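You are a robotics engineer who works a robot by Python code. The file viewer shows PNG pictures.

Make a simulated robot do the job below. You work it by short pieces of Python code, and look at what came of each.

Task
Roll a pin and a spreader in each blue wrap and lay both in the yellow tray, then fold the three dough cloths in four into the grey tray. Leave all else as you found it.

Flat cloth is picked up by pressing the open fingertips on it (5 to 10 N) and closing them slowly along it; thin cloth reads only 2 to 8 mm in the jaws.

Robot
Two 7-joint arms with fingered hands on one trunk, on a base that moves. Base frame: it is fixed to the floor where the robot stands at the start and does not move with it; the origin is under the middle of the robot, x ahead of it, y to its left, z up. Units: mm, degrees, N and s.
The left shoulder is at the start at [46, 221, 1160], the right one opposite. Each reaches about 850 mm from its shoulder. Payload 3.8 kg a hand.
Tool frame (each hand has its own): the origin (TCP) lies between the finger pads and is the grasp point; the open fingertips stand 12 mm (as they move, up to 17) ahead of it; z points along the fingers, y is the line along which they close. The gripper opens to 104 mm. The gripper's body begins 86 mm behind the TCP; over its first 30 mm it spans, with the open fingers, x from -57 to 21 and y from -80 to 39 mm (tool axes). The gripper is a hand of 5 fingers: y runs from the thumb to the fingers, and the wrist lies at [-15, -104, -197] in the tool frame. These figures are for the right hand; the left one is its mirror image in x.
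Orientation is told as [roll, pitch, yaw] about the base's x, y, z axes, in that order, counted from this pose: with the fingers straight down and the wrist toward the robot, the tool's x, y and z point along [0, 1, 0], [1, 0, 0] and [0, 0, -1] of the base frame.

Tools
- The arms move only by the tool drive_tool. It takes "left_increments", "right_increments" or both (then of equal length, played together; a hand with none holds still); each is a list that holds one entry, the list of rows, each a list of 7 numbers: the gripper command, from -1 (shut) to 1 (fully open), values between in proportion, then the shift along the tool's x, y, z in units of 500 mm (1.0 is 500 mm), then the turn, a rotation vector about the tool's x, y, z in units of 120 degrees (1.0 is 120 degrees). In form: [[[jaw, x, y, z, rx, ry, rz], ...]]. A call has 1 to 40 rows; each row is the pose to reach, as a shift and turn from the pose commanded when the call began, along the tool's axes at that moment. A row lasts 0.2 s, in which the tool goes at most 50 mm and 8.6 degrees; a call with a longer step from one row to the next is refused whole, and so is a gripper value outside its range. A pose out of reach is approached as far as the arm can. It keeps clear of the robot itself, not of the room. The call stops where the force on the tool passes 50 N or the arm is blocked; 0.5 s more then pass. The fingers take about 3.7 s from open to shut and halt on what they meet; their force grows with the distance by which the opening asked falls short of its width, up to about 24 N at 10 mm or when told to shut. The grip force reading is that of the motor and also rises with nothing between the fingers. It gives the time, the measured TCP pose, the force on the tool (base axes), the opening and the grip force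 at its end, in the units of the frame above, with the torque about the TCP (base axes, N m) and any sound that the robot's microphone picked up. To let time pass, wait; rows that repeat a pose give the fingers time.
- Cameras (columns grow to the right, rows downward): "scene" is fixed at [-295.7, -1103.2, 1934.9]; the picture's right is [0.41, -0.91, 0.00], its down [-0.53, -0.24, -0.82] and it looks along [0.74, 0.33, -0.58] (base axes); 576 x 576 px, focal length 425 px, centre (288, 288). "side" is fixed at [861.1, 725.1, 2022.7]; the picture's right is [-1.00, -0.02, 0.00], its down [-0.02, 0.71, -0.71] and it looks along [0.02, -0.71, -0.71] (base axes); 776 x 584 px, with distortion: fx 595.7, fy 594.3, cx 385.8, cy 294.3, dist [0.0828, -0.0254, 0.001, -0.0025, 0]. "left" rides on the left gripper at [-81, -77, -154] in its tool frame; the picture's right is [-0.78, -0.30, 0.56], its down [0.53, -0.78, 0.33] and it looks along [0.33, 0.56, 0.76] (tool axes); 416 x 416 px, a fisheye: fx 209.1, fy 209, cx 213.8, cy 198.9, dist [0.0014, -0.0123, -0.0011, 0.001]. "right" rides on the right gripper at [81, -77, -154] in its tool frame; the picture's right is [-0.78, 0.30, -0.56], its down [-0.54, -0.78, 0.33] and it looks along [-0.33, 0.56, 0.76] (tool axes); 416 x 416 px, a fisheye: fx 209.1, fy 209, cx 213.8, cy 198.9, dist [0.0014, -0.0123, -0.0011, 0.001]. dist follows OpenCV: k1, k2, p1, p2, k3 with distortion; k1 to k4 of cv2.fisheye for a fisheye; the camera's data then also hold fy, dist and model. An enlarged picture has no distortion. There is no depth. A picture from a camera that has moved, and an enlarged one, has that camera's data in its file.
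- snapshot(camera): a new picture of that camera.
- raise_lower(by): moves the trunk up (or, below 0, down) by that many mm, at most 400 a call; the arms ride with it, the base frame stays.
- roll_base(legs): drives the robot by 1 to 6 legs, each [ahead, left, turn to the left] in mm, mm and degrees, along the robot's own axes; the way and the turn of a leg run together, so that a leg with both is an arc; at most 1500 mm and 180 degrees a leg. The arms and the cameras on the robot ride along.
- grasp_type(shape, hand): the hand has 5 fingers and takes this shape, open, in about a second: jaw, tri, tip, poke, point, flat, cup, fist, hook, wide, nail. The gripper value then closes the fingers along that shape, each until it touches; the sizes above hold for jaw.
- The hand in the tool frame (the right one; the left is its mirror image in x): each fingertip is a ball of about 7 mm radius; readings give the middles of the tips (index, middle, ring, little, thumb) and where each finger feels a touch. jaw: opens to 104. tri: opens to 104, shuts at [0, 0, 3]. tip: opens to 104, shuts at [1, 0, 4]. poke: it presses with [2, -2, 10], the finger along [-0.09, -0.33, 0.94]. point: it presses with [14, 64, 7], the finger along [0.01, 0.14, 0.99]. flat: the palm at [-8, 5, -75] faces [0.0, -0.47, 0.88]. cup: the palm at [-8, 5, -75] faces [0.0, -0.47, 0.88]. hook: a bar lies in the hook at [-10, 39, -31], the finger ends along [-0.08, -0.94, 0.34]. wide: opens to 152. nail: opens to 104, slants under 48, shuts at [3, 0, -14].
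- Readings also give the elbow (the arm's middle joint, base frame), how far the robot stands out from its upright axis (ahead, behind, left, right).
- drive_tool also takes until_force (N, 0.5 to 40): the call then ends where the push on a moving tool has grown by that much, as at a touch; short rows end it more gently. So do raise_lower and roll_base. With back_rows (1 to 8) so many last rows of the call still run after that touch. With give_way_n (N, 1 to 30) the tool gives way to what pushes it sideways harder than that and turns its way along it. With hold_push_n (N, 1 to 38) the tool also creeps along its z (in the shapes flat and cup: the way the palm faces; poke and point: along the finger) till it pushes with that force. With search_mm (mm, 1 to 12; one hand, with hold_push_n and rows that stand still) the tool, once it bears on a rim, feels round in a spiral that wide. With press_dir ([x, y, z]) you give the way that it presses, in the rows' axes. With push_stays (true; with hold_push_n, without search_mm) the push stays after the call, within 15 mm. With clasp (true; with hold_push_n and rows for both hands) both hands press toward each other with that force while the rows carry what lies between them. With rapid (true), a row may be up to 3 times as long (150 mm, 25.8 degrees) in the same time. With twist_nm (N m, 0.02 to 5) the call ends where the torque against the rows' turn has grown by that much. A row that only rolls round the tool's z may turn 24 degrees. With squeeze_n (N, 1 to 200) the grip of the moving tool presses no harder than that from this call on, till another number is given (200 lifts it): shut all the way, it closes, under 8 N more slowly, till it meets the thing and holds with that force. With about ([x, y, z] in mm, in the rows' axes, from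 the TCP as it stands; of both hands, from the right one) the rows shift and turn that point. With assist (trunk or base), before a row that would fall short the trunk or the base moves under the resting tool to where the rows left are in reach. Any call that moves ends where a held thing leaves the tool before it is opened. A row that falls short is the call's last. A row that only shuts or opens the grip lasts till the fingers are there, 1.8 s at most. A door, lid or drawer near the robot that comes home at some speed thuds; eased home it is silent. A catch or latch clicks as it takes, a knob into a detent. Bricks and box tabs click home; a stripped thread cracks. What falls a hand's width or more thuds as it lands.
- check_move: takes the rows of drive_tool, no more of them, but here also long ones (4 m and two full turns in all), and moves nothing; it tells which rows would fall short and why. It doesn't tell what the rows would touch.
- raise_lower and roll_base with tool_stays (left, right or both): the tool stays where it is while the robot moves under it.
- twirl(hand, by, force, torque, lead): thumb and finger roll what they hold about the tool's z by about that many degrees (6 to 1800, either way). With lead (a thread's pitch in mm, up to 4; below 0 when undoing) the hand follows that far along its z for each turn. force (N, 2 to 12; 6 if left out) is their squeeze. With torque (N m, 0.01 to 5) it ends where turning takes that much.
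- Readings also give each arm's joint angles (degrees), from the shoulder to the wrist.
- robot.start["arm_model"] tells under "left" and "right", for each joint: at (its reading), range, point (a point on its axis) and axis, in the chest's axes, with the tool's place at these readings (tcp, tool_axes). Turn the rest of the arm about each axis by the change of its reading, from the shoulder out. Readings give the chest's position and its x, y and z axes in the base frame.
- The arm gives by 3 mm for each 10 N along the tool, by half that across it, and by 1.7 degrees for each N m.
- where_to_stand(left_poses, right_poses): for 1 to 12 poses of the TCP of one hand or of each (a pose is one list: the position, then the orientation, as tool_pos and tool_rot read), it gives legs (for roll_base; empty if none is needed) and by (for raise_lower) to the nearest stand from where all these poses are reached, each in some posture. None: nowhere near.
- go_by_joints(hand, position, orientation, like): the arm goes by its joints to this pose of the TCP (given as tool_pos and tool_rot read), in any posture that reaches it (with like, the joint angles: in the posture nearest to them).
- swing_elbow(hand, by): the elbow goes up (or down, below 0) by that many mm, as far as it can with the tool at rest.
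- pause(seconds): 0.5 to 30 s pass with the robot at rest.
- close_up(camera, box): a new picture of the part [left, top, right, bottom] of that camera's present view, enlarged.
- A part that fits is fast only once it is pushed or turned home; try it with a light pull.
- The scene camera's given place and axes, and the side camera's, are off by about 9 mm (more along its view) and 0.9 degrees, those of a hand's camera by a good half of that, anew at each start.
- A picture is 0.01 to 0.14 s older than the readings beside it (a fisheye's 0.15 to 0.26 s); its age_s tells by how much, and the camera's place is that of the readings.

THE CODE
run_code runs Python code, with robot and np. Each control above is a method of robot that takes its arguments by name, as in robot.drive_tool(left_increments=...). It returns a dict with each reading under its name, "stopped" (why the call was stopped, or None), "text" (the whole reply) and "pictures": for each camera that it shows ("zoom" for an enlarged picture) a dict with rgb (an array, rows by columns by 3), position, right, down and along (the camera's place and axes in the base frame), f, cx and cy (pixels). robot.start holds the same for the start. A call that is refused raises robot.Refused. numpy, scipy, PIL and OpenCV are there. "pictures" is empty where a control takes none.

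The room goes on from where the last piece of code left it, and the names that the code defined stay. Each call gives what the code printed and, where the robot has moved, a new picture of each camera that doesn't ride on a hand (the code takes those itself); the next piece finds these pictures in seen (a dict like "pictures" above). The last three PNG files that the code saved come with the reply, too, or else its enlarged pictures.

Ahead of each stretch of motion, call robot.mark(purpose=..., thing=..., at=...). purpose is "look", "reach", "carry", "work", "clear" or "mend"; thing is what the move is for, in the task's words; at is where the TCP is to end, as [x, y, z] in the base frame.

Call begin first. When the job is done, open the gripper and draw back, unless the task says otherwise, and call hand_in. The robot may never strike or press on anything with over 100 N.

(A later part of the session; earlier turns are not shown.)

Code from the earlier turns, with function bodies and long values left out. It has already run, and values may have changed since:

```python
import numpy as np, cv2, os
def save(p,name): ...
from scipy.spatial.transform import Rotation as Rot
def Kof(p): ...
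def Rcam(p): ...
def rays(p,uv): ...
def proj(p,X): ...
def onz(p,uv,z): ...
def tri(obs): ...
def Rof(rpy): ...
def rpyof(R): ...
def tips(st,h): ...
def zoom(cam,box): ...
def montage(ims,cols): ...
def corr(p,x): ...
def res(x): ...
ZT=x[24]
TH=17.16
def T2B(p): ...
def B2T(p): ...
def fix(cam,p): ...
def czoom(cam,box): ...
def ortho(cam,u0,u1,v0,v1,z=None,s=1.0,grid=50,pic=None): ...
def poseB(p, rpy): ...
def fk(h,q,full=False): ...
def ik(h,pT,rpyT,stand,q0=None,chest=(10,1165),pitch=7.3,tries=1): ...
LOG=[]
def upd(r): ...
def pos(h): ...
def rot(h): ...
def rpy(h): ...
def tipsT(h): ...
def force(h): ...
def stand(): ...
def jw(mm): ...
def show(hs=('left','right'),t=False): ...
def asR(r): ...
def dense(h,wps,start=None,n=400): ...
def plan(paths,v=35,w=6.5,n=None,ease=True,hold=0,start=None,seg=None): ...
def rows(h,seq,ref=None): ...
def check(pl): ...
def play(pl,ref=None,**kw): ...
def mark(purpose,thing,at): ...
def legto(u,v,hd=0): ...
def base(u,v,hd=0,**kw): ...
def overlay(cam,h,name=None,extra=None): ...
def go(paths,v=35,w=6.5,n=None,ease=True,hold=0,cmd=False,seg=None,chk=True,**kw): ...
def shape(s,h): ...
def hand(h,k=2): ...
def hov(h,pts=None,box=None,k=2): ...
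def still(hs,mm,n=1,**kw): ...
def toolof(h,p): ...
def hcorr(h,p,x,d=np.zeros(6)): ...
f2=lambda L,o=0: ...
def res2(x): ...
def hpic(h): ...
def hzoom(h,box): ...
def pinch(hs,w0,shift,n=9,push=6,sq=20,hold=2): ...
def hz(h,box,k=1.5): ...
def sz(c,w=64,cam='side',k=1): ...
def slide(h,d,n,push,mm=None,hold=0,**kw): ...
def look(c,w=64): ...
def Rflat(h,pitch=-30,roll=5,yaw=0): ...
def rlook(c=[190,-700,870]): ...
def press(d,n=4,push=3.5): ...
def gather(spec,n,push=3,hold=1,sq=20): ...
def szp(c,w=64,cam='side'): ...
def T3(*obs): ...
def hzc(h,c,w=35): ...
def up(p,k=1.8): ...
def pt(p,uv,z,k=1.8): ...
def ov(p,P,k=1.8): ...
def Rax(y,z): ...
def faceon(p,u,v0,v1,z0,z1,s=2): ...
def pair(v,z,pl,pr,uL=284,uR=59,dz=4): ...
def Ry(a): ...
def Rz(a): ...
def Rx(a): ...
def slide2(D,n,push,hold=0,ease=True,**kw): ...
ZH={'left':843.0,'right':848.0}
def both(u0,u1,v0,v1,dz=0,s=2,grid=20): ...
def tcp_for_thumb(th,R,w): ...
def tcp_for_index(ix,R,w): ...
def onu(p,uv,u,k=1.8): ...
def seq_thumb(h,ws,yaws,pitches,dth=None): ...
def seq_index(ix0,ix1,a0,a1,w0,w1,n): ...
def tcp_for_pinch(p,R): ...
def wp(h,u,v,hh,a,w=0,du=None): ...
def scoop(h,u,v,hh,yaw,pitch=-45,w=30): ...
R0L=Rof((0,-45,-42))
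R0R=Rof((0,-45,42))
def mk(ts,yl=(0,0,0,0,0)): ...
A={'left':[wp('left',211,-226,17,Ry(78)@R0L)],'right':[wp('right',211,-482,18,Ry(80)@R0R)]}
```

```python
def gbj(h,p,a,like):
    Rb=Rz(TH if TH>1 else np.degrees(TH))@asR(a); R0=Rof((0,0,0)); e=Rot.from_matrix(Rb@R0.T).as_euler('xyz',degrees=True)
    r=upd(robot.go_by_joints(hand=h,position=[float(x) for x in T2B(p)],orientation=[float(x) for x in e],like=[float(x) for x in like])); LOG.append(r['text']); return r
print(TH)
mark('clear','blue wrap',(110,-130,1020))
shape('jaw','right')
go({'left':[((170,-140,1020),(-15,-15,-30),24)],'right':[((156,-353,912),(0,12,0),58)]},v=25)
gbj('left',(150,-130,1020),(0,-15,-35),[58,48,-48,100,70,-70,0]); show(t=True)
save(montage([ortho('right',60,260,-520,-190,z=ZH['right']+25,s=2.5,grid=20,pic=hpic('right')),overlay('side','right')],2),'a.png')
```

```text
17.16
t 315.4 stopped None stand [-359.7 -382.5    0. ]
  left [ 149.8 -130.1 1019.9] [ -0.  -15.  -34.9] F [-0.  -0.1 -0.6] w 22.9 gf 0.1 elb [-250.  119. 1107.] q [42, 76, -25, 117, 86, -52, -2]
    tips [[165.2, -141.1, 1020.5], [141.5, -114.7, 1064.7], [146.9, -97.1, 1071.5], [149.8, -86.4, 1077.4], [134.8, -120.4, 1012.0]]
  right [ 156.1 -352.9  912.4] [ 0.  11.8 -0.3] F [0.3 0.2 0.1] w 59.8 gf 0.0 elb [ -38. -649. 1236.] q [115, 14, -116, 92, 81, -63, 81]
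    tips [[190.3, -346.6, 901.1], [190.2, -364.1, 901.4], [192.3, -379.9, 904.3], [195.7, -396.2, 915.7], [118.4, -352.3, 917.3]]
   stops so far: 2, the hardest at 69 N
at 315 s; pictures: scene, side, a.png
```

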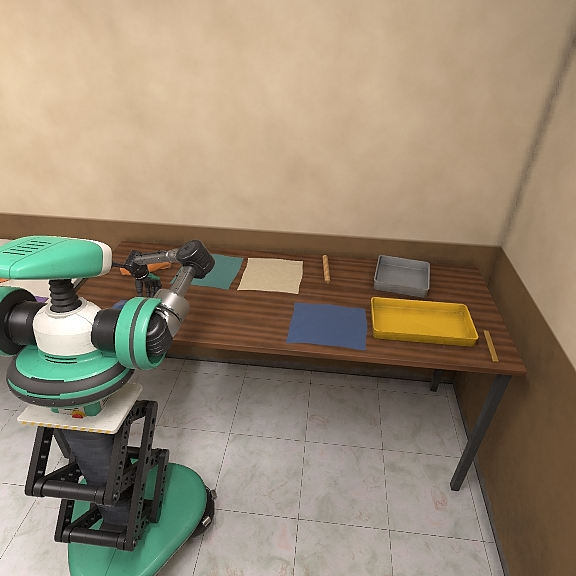

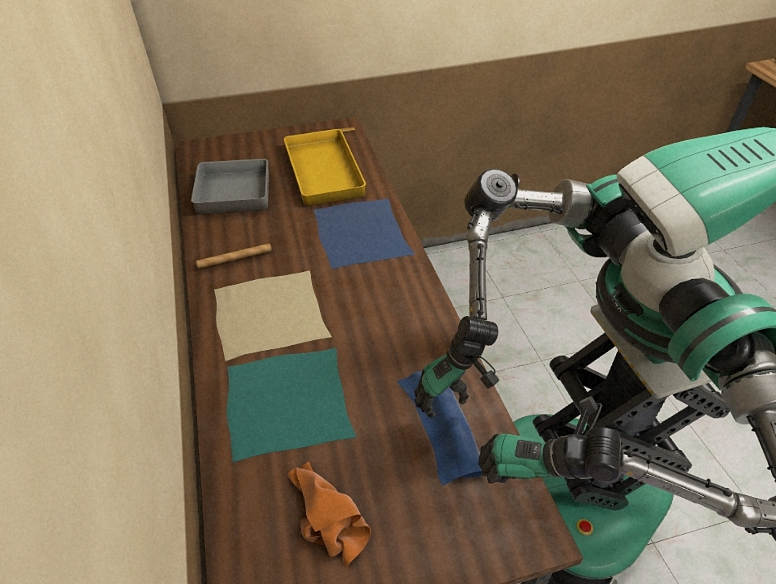

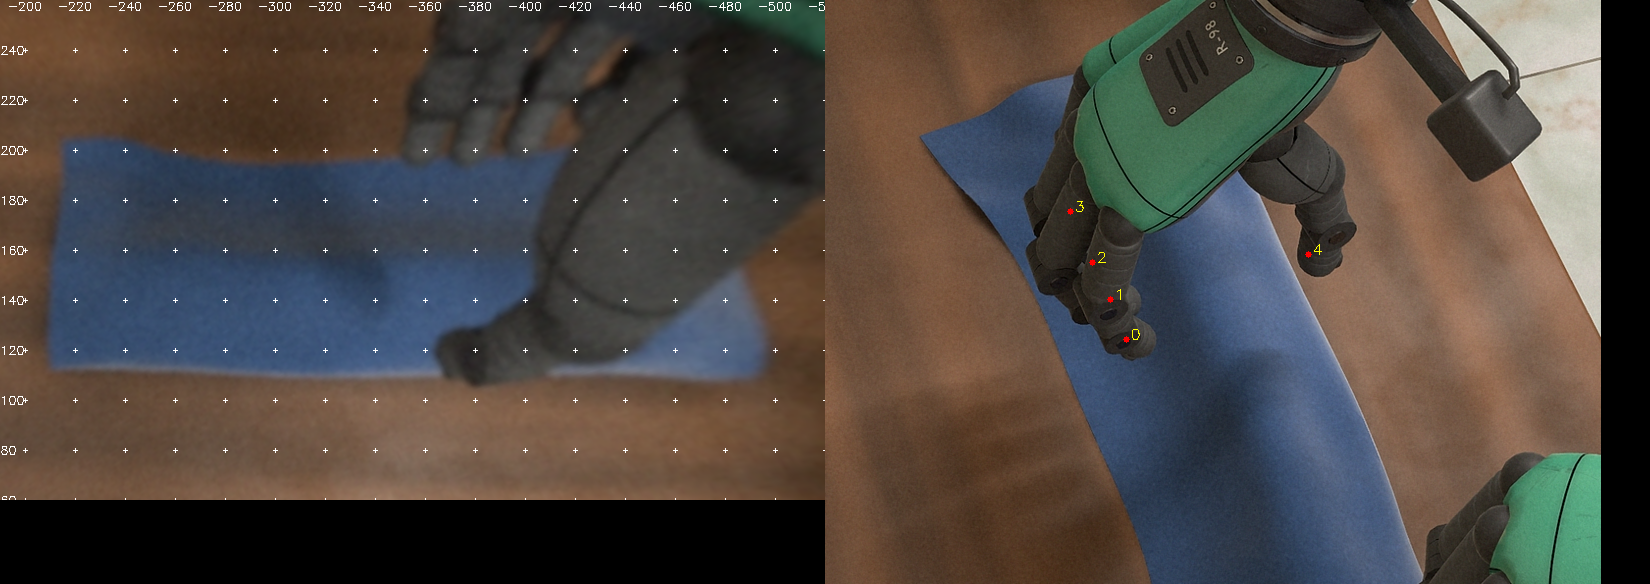

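```python
mark('reach','wrap roll A',(155,-353,869))
go({'right':[((156,-353,886),None,58)]},v=12)
go({'right':[((156,-353,871),None,58)]},n=4,ease=False,until_force=2.5); show(['right'],t=True)
ims=[up(hzc('right',[150,-350,865],55)),sz([150,-350,860],56)]
z=pos('right')[2]
go({'right':[((156,-353,z-1.5),None,22)]},n=8,ease=False,hold=1,squeeze_n=7); show(['right'],t=True)
save(montage(ims+[up(hzc('right',[150,-350,865],55)),sz([150,-350,860],56)],2),'a.png')
```

```text
t 317.9 stopped None stand [-359.7 -382.5    0. ]
  right [ 156.  -352.8  871.3] [ 0.  11.8 -0.3] F [ 0.4 -0.1  0.2] w 59.8 gf 0.0 elb [ -32. -642. 1217.] q [112, 13, -119, 90, 77, -60, 84]
    tips [[190.2, -346.6, 860.0], [190.1, -364.1, 860.3], [192.2, -379.9, 863.2], [195.6, -396.2, 874.6], [118.3, -352.3, 876.2]]
   right joints allow a turn about the tool's z of: [90.0, -120.0] | stops so far: 2, the hardest at 69 N
t 320.6 stopped None stand [-359.7 -382.5    0. ]
  right [ 157.  -352.5  871.9] [-0.  11.7 -0.2] F [ 1.  -0.2  4.1] w 23.3 gf 4.7 elb [ -32. -642. 1217.] q [111, 13, -119, 90, 77, -59, 84]
    tips [[172.8, -346.5, 865.1], [174.2, -363.3, 864.6], [172.0, -380.1, 868.0], [174.1, -395.4, 880.8], [137.8, -352.2, 872.9]]
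   right joints allow a turn about the tool's z of: [90.0, -120.0] | stops so far: 2, the hardest at 69 N
at 321 s; pictures: scene, side, a.png
```

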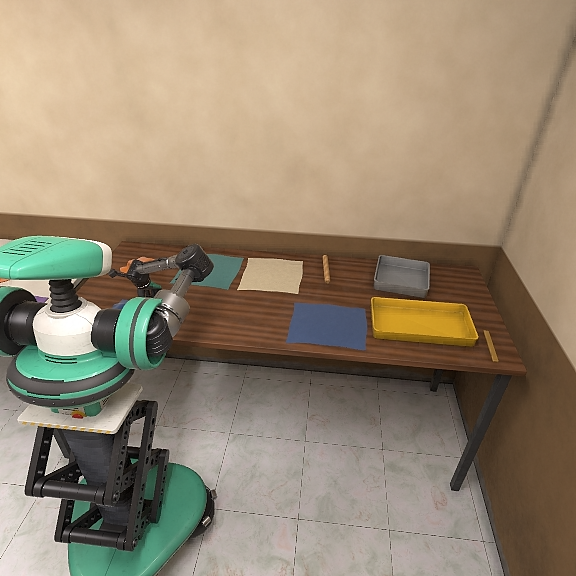

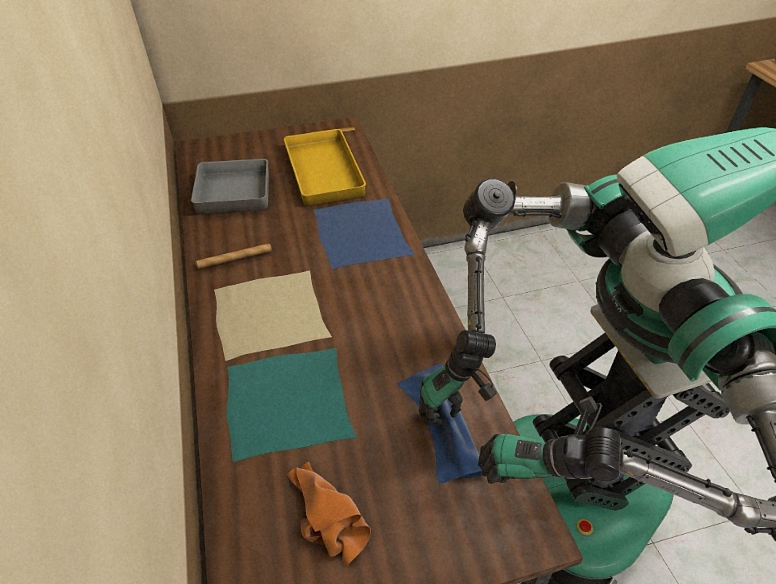

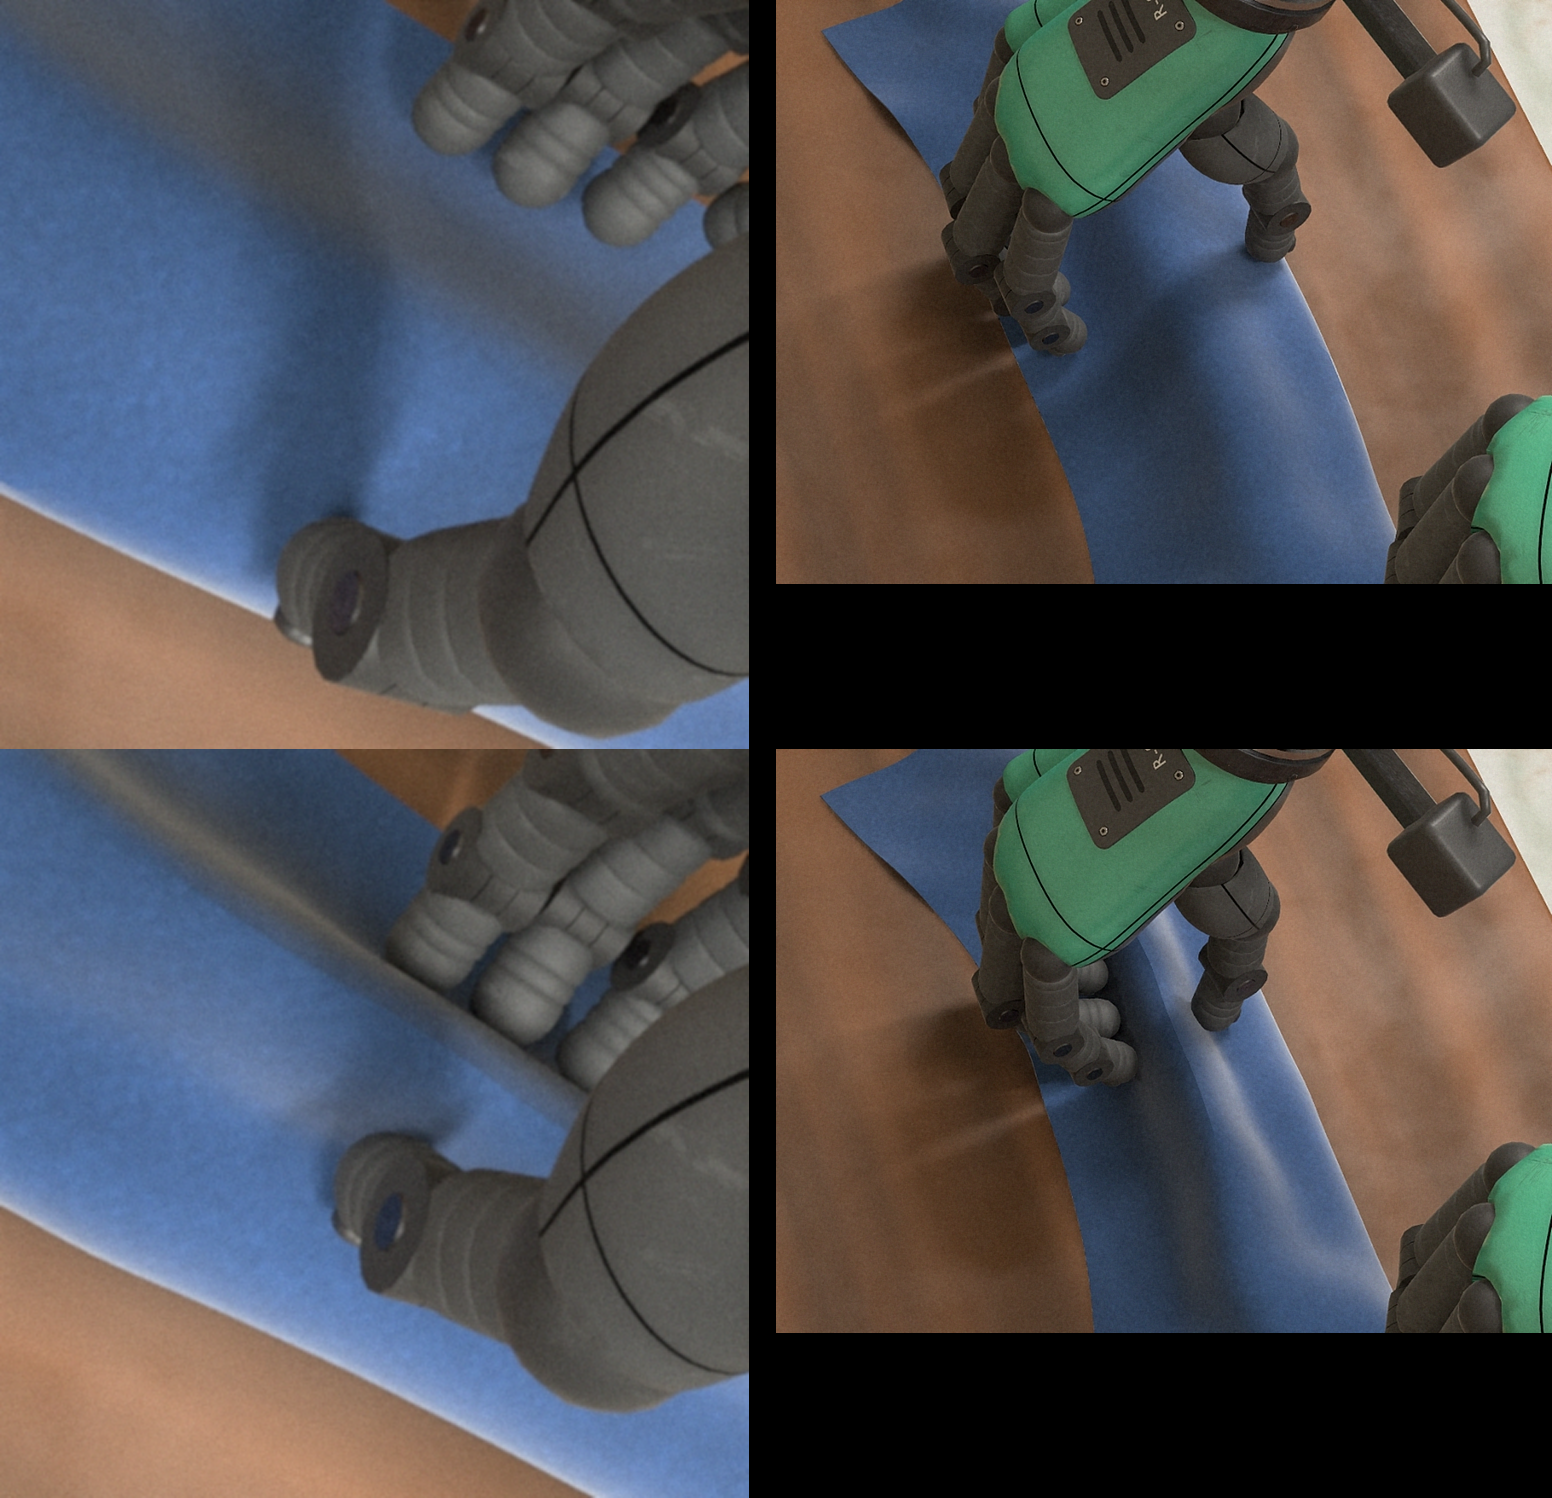

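```python
show(t=True)
save(montage([up(hzc('right',[150,-350,865],55)),sz([150,-350,860],56),up(hzc('left',[150,-300,865],50))],2),'a.png')
```

```text
t 320.6 stopped None stand [-359.7 -382.5    0. ]
  left [ 150.1 -130.1 1019.7] [  0.  -15.  -34.8] F [-0.1  0.  -0.7] w 22.9 gf 0.0 elb [-249.  119. 1106.] q [42, 76, -25, 117, 86, -52, -2]
    tips [[165.6, -141.0, 1020.3], [141.8, -114.7, 1064.5], [147.2, -97.1, 1071.3], [150.0, -86.4, 1077.2], [135.1, -120.4, 1011.8]]
  right [ 157.  -352.5  871.9] [-0.  11.7 -0.2] F [ 1.  -0.2  4.1] w 23.3 gf 4.7 elb [ -32. -642. 1217.] q [111, 13, -119, 90, 77, -59, 84]
    tips [[172.8, -346.5, 865.1], [174.2, -363.3, 864.6], [172.0, -380.1, 868.0], [174.1, -395.4, 880.8], [137.8, -352.2, 872.9]]
   right joints allow a turn about the tool's z of: [90.0, -120.0] | stops so far: 2, the hardest at 69 N
at 321 s; pictures: a.png
```

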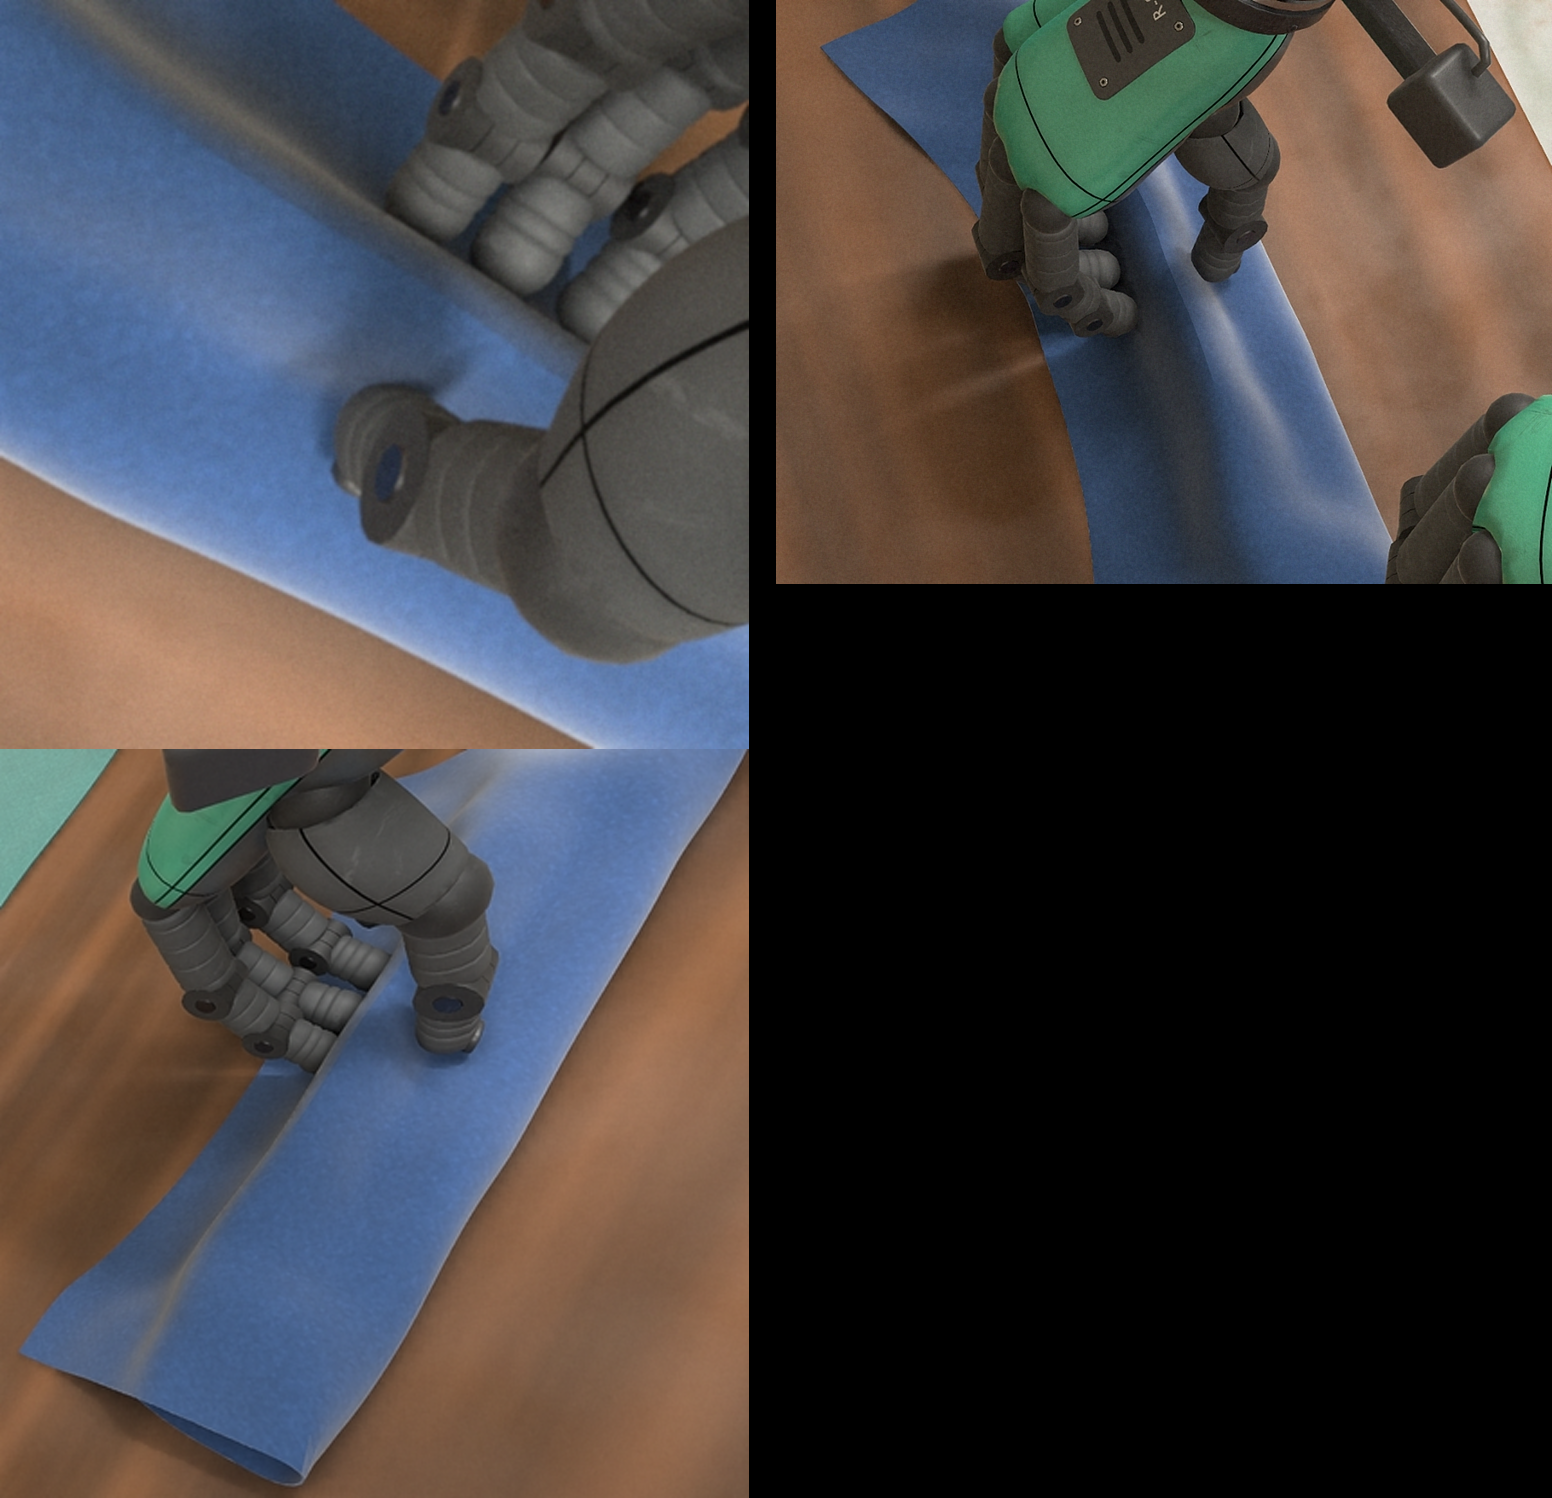

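```python
go({'right':[((155,-352.5,870.5),None,34)]},n=3,ease=False)
go({'right':[((154.5,-352.5,865.5),None,34)]},n=3,ease=False,until_force=3); show(['right'],t=True)
z=pos('right')[2]
go({'right':[((154.5,-352.5,z-1),None,18)]},n=4,ease=False,hold=2,squeeze_n=7); show(['right'],t=True)
save(montage([up(hzc('right',[150,-350,865],55)),sz([150,-350,860],56),up(hzc('left',[150,-300,865],50))],2),'a.png')
```

```text
t 322.9 stopped None stand [-359.7 -382.5    0. ]
  right [ 154.7 -352.7  865.6] [ 0.  11.7 -0.3] F [ 0.7 -0.   1.3] w 33.9 gf 0.2 elb [ -32. -641. 1215.] q [111, 13, -119, 90, 76, -59, 85]
    tips [[175.9, -347.0, 856.8], [177.3, -364.3, 857.0], [179.0, -380.8, 860.9], [184.2, -396.1, 872.0], [129.5, -352.5, 867.4]]
   right joints allow a turn about the tool's z of: [90.0, -120.0] | stops so far: 2, the hardest at 69 N
t 324.8 stopped None stand [-359.7 -382.5    0. ]
  right [ 154.5 -352.4  866. ] [ 0.1 11.7 -0.2] F [ 1.1 -0.   3.1] w 25.3 gf 6.5 elb [ -32. -641. 1215.] q [111, 13, -119, 90, 76, -59, 85]
    tips [[173.7, -345.7, 858.6], [172.6, -363.9, 859.0], [170.6, -379.8, 861.5], [172.9, -394.4, 874.0], [134.5, -351.3, 867.1]]
   left_mean force: [0.05, -0.02, -0.56] | right_mean force: [1.18, 0.26, 3.5] | right joints allow a turn about the tool's z of: [90.0, -120.0] | stops so far: 2, the hardest at 69 N
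at 325 s; pictures: scene, side, a.png
```

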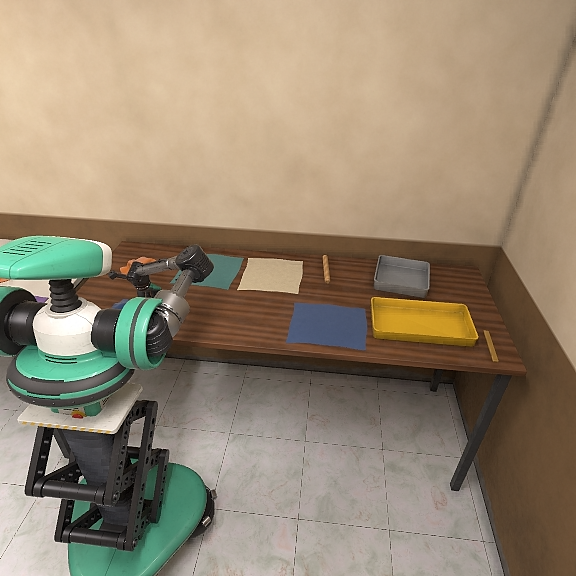

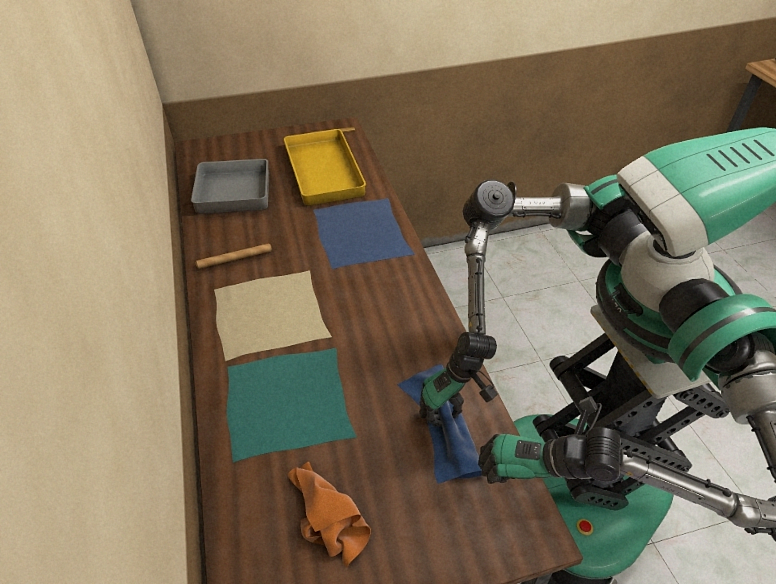

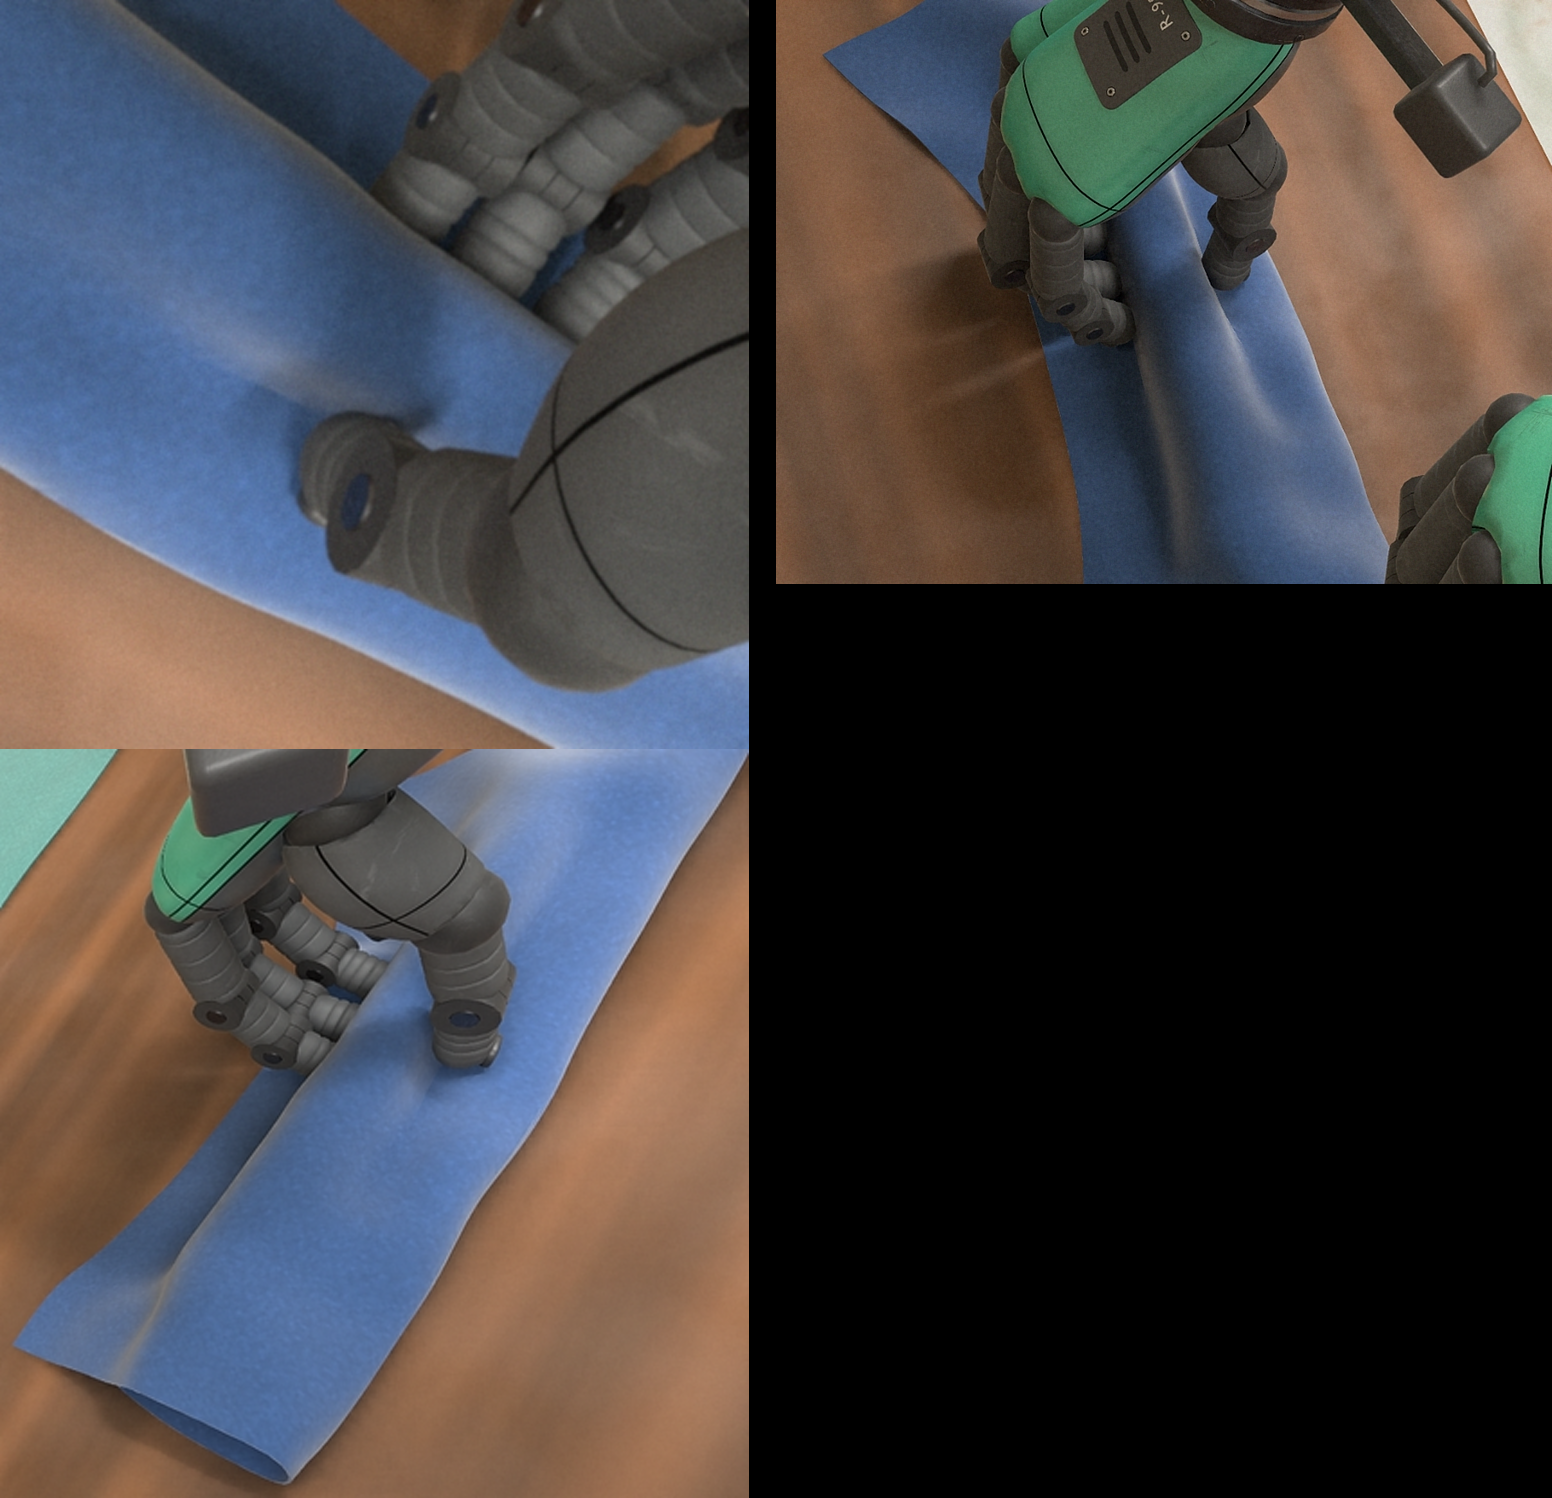

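```python
mark('carry','wrap roll A',(255,-1450,870))
go({'right':[((154.5,-352.5,878),(0,12,0),8),((154.5,-352.5,905),(0,14,0),8)]},v=7,squeeze_n=7); show(['right'],t=True)
save(montage([up(hzc('right',[150,-350,895],70)),sz([150,-350,890],80),up(hzc('left',[150,-300,895],60))],2),'a.png')
```

```text
t 327.3 stopped stopped in row 7 (right hand): the held thing left the tool; the commanded pose is now the measured one stand [-359.7 -382.5    0. ]
  right [ 153.7 -352.5  898.5] [-0.2 13.8  0.1] F [0.2 0.  0.3] w 14.1 gf 1.0 elb [ -36. -645. 1229.] q [114, 13, -117, 90, 83, -62, 80]
    tips [[165.6, -346.2, 891.4], [167.4, -363.3, 890.9], [166.3, -381.1, 894.5], [169.6, -396.1, 906.6], [140.8, -352.2, 898.9]]
   right joints allow a turn about the tool's z of: [90.0, -120.0] | stops so far: 2, the hardest at 69 N | stopped in row 7 (right hand): the held thing left the tool; the commanded pose is now the measured one
at 327 s; pictures: scene, side, a.png
```

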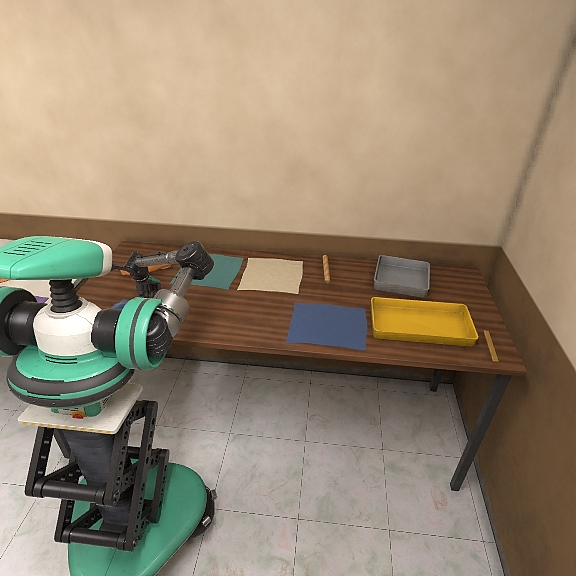

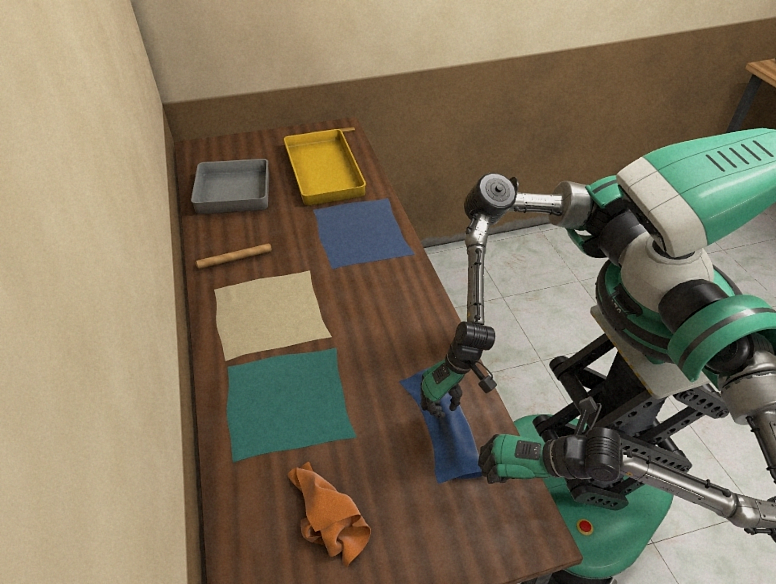

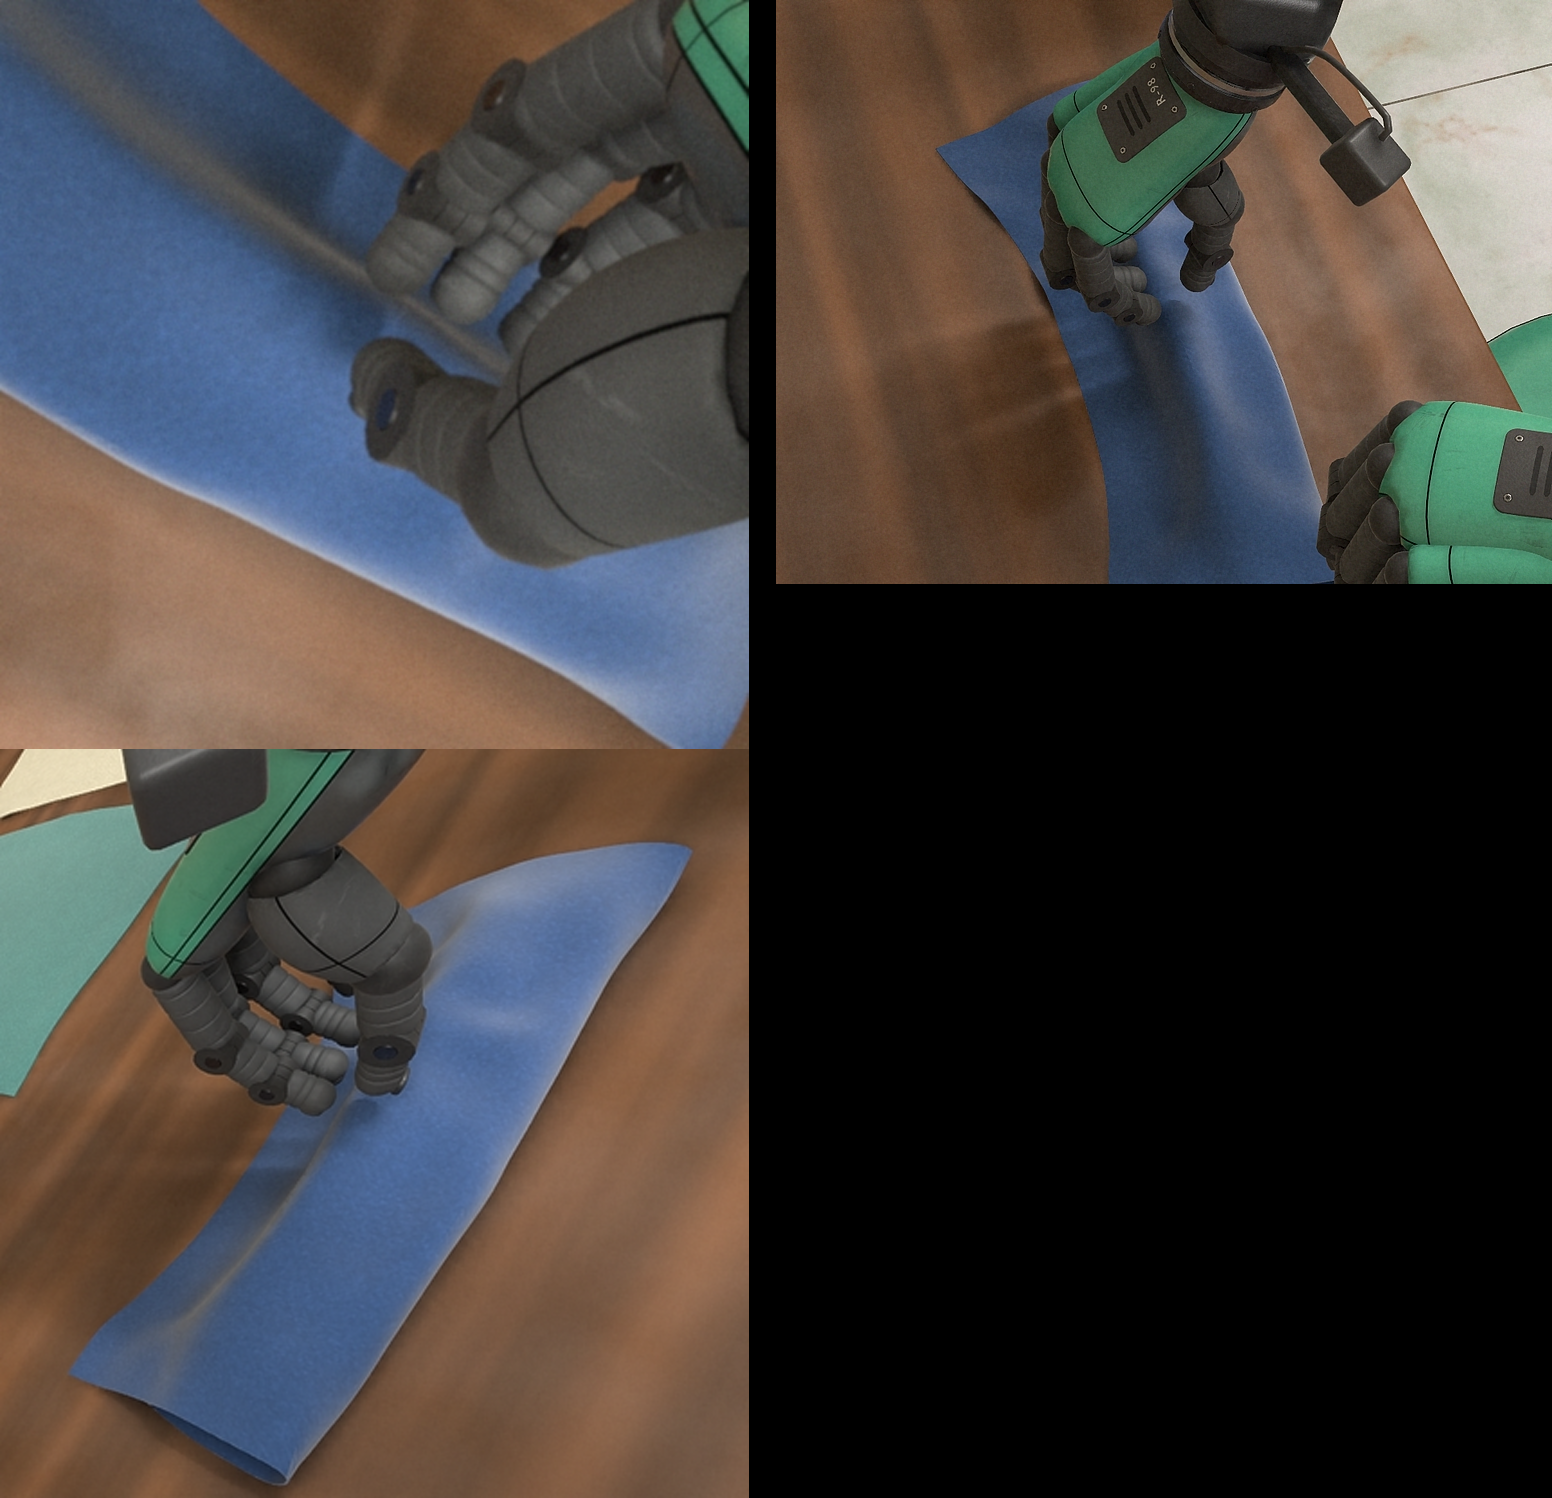

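```python
mark('mend','wrap roll A (grip it from below)',(152,-353,862))
go({'right':[((146,-353,897),(0,6,0),60),((143,-353,875),(0,1,0),74)]},v=8,n=11)
go({'right':[((143,-353,860),None,74)]},n=4,ease=False,until_force=2); show(['right'],t=True)
save(montage([up(hzc('right',[150,-350,865],65)),sz([150,-350,860],56),up(hzc('left',[150,-300,865],50))],2),'a.png')
```

```text
t 332.1 stopped stopped in row 4 (right hand): the force on the tool changed by as much as was asked; the commanded pose now lies on the row's line, as far along as the tool got stand [-359.7 -382.5    0. ]
  right [ 142.7 -353.5  862.2] [-0.2  0.9  0.1] F [ 0.3 -0.4  1.4] w 72.2 gf 0.0 elb [ -35. -642. 1226.] q [114, 13, -123, 101, 60, -60, 102]
    tips [[186.4, -347.2, 857.1], [186.9, -364.1, 858.4], [186.3, -380.8, 861.0], [188.2, -396.0, 874.2], [97.8, -353.7, 859.6]]
   right joints allow a turn about the tool's z of: [120.0, -50.0] | stops so far: 2, the hardest at 69 N | stopped in row 4 (right hand): the force on the tool changed by as much as was asked; the commanded pose now lies on the row's line, as far along as the tool got
at 332 s; pictures: scene, side, a.png
```

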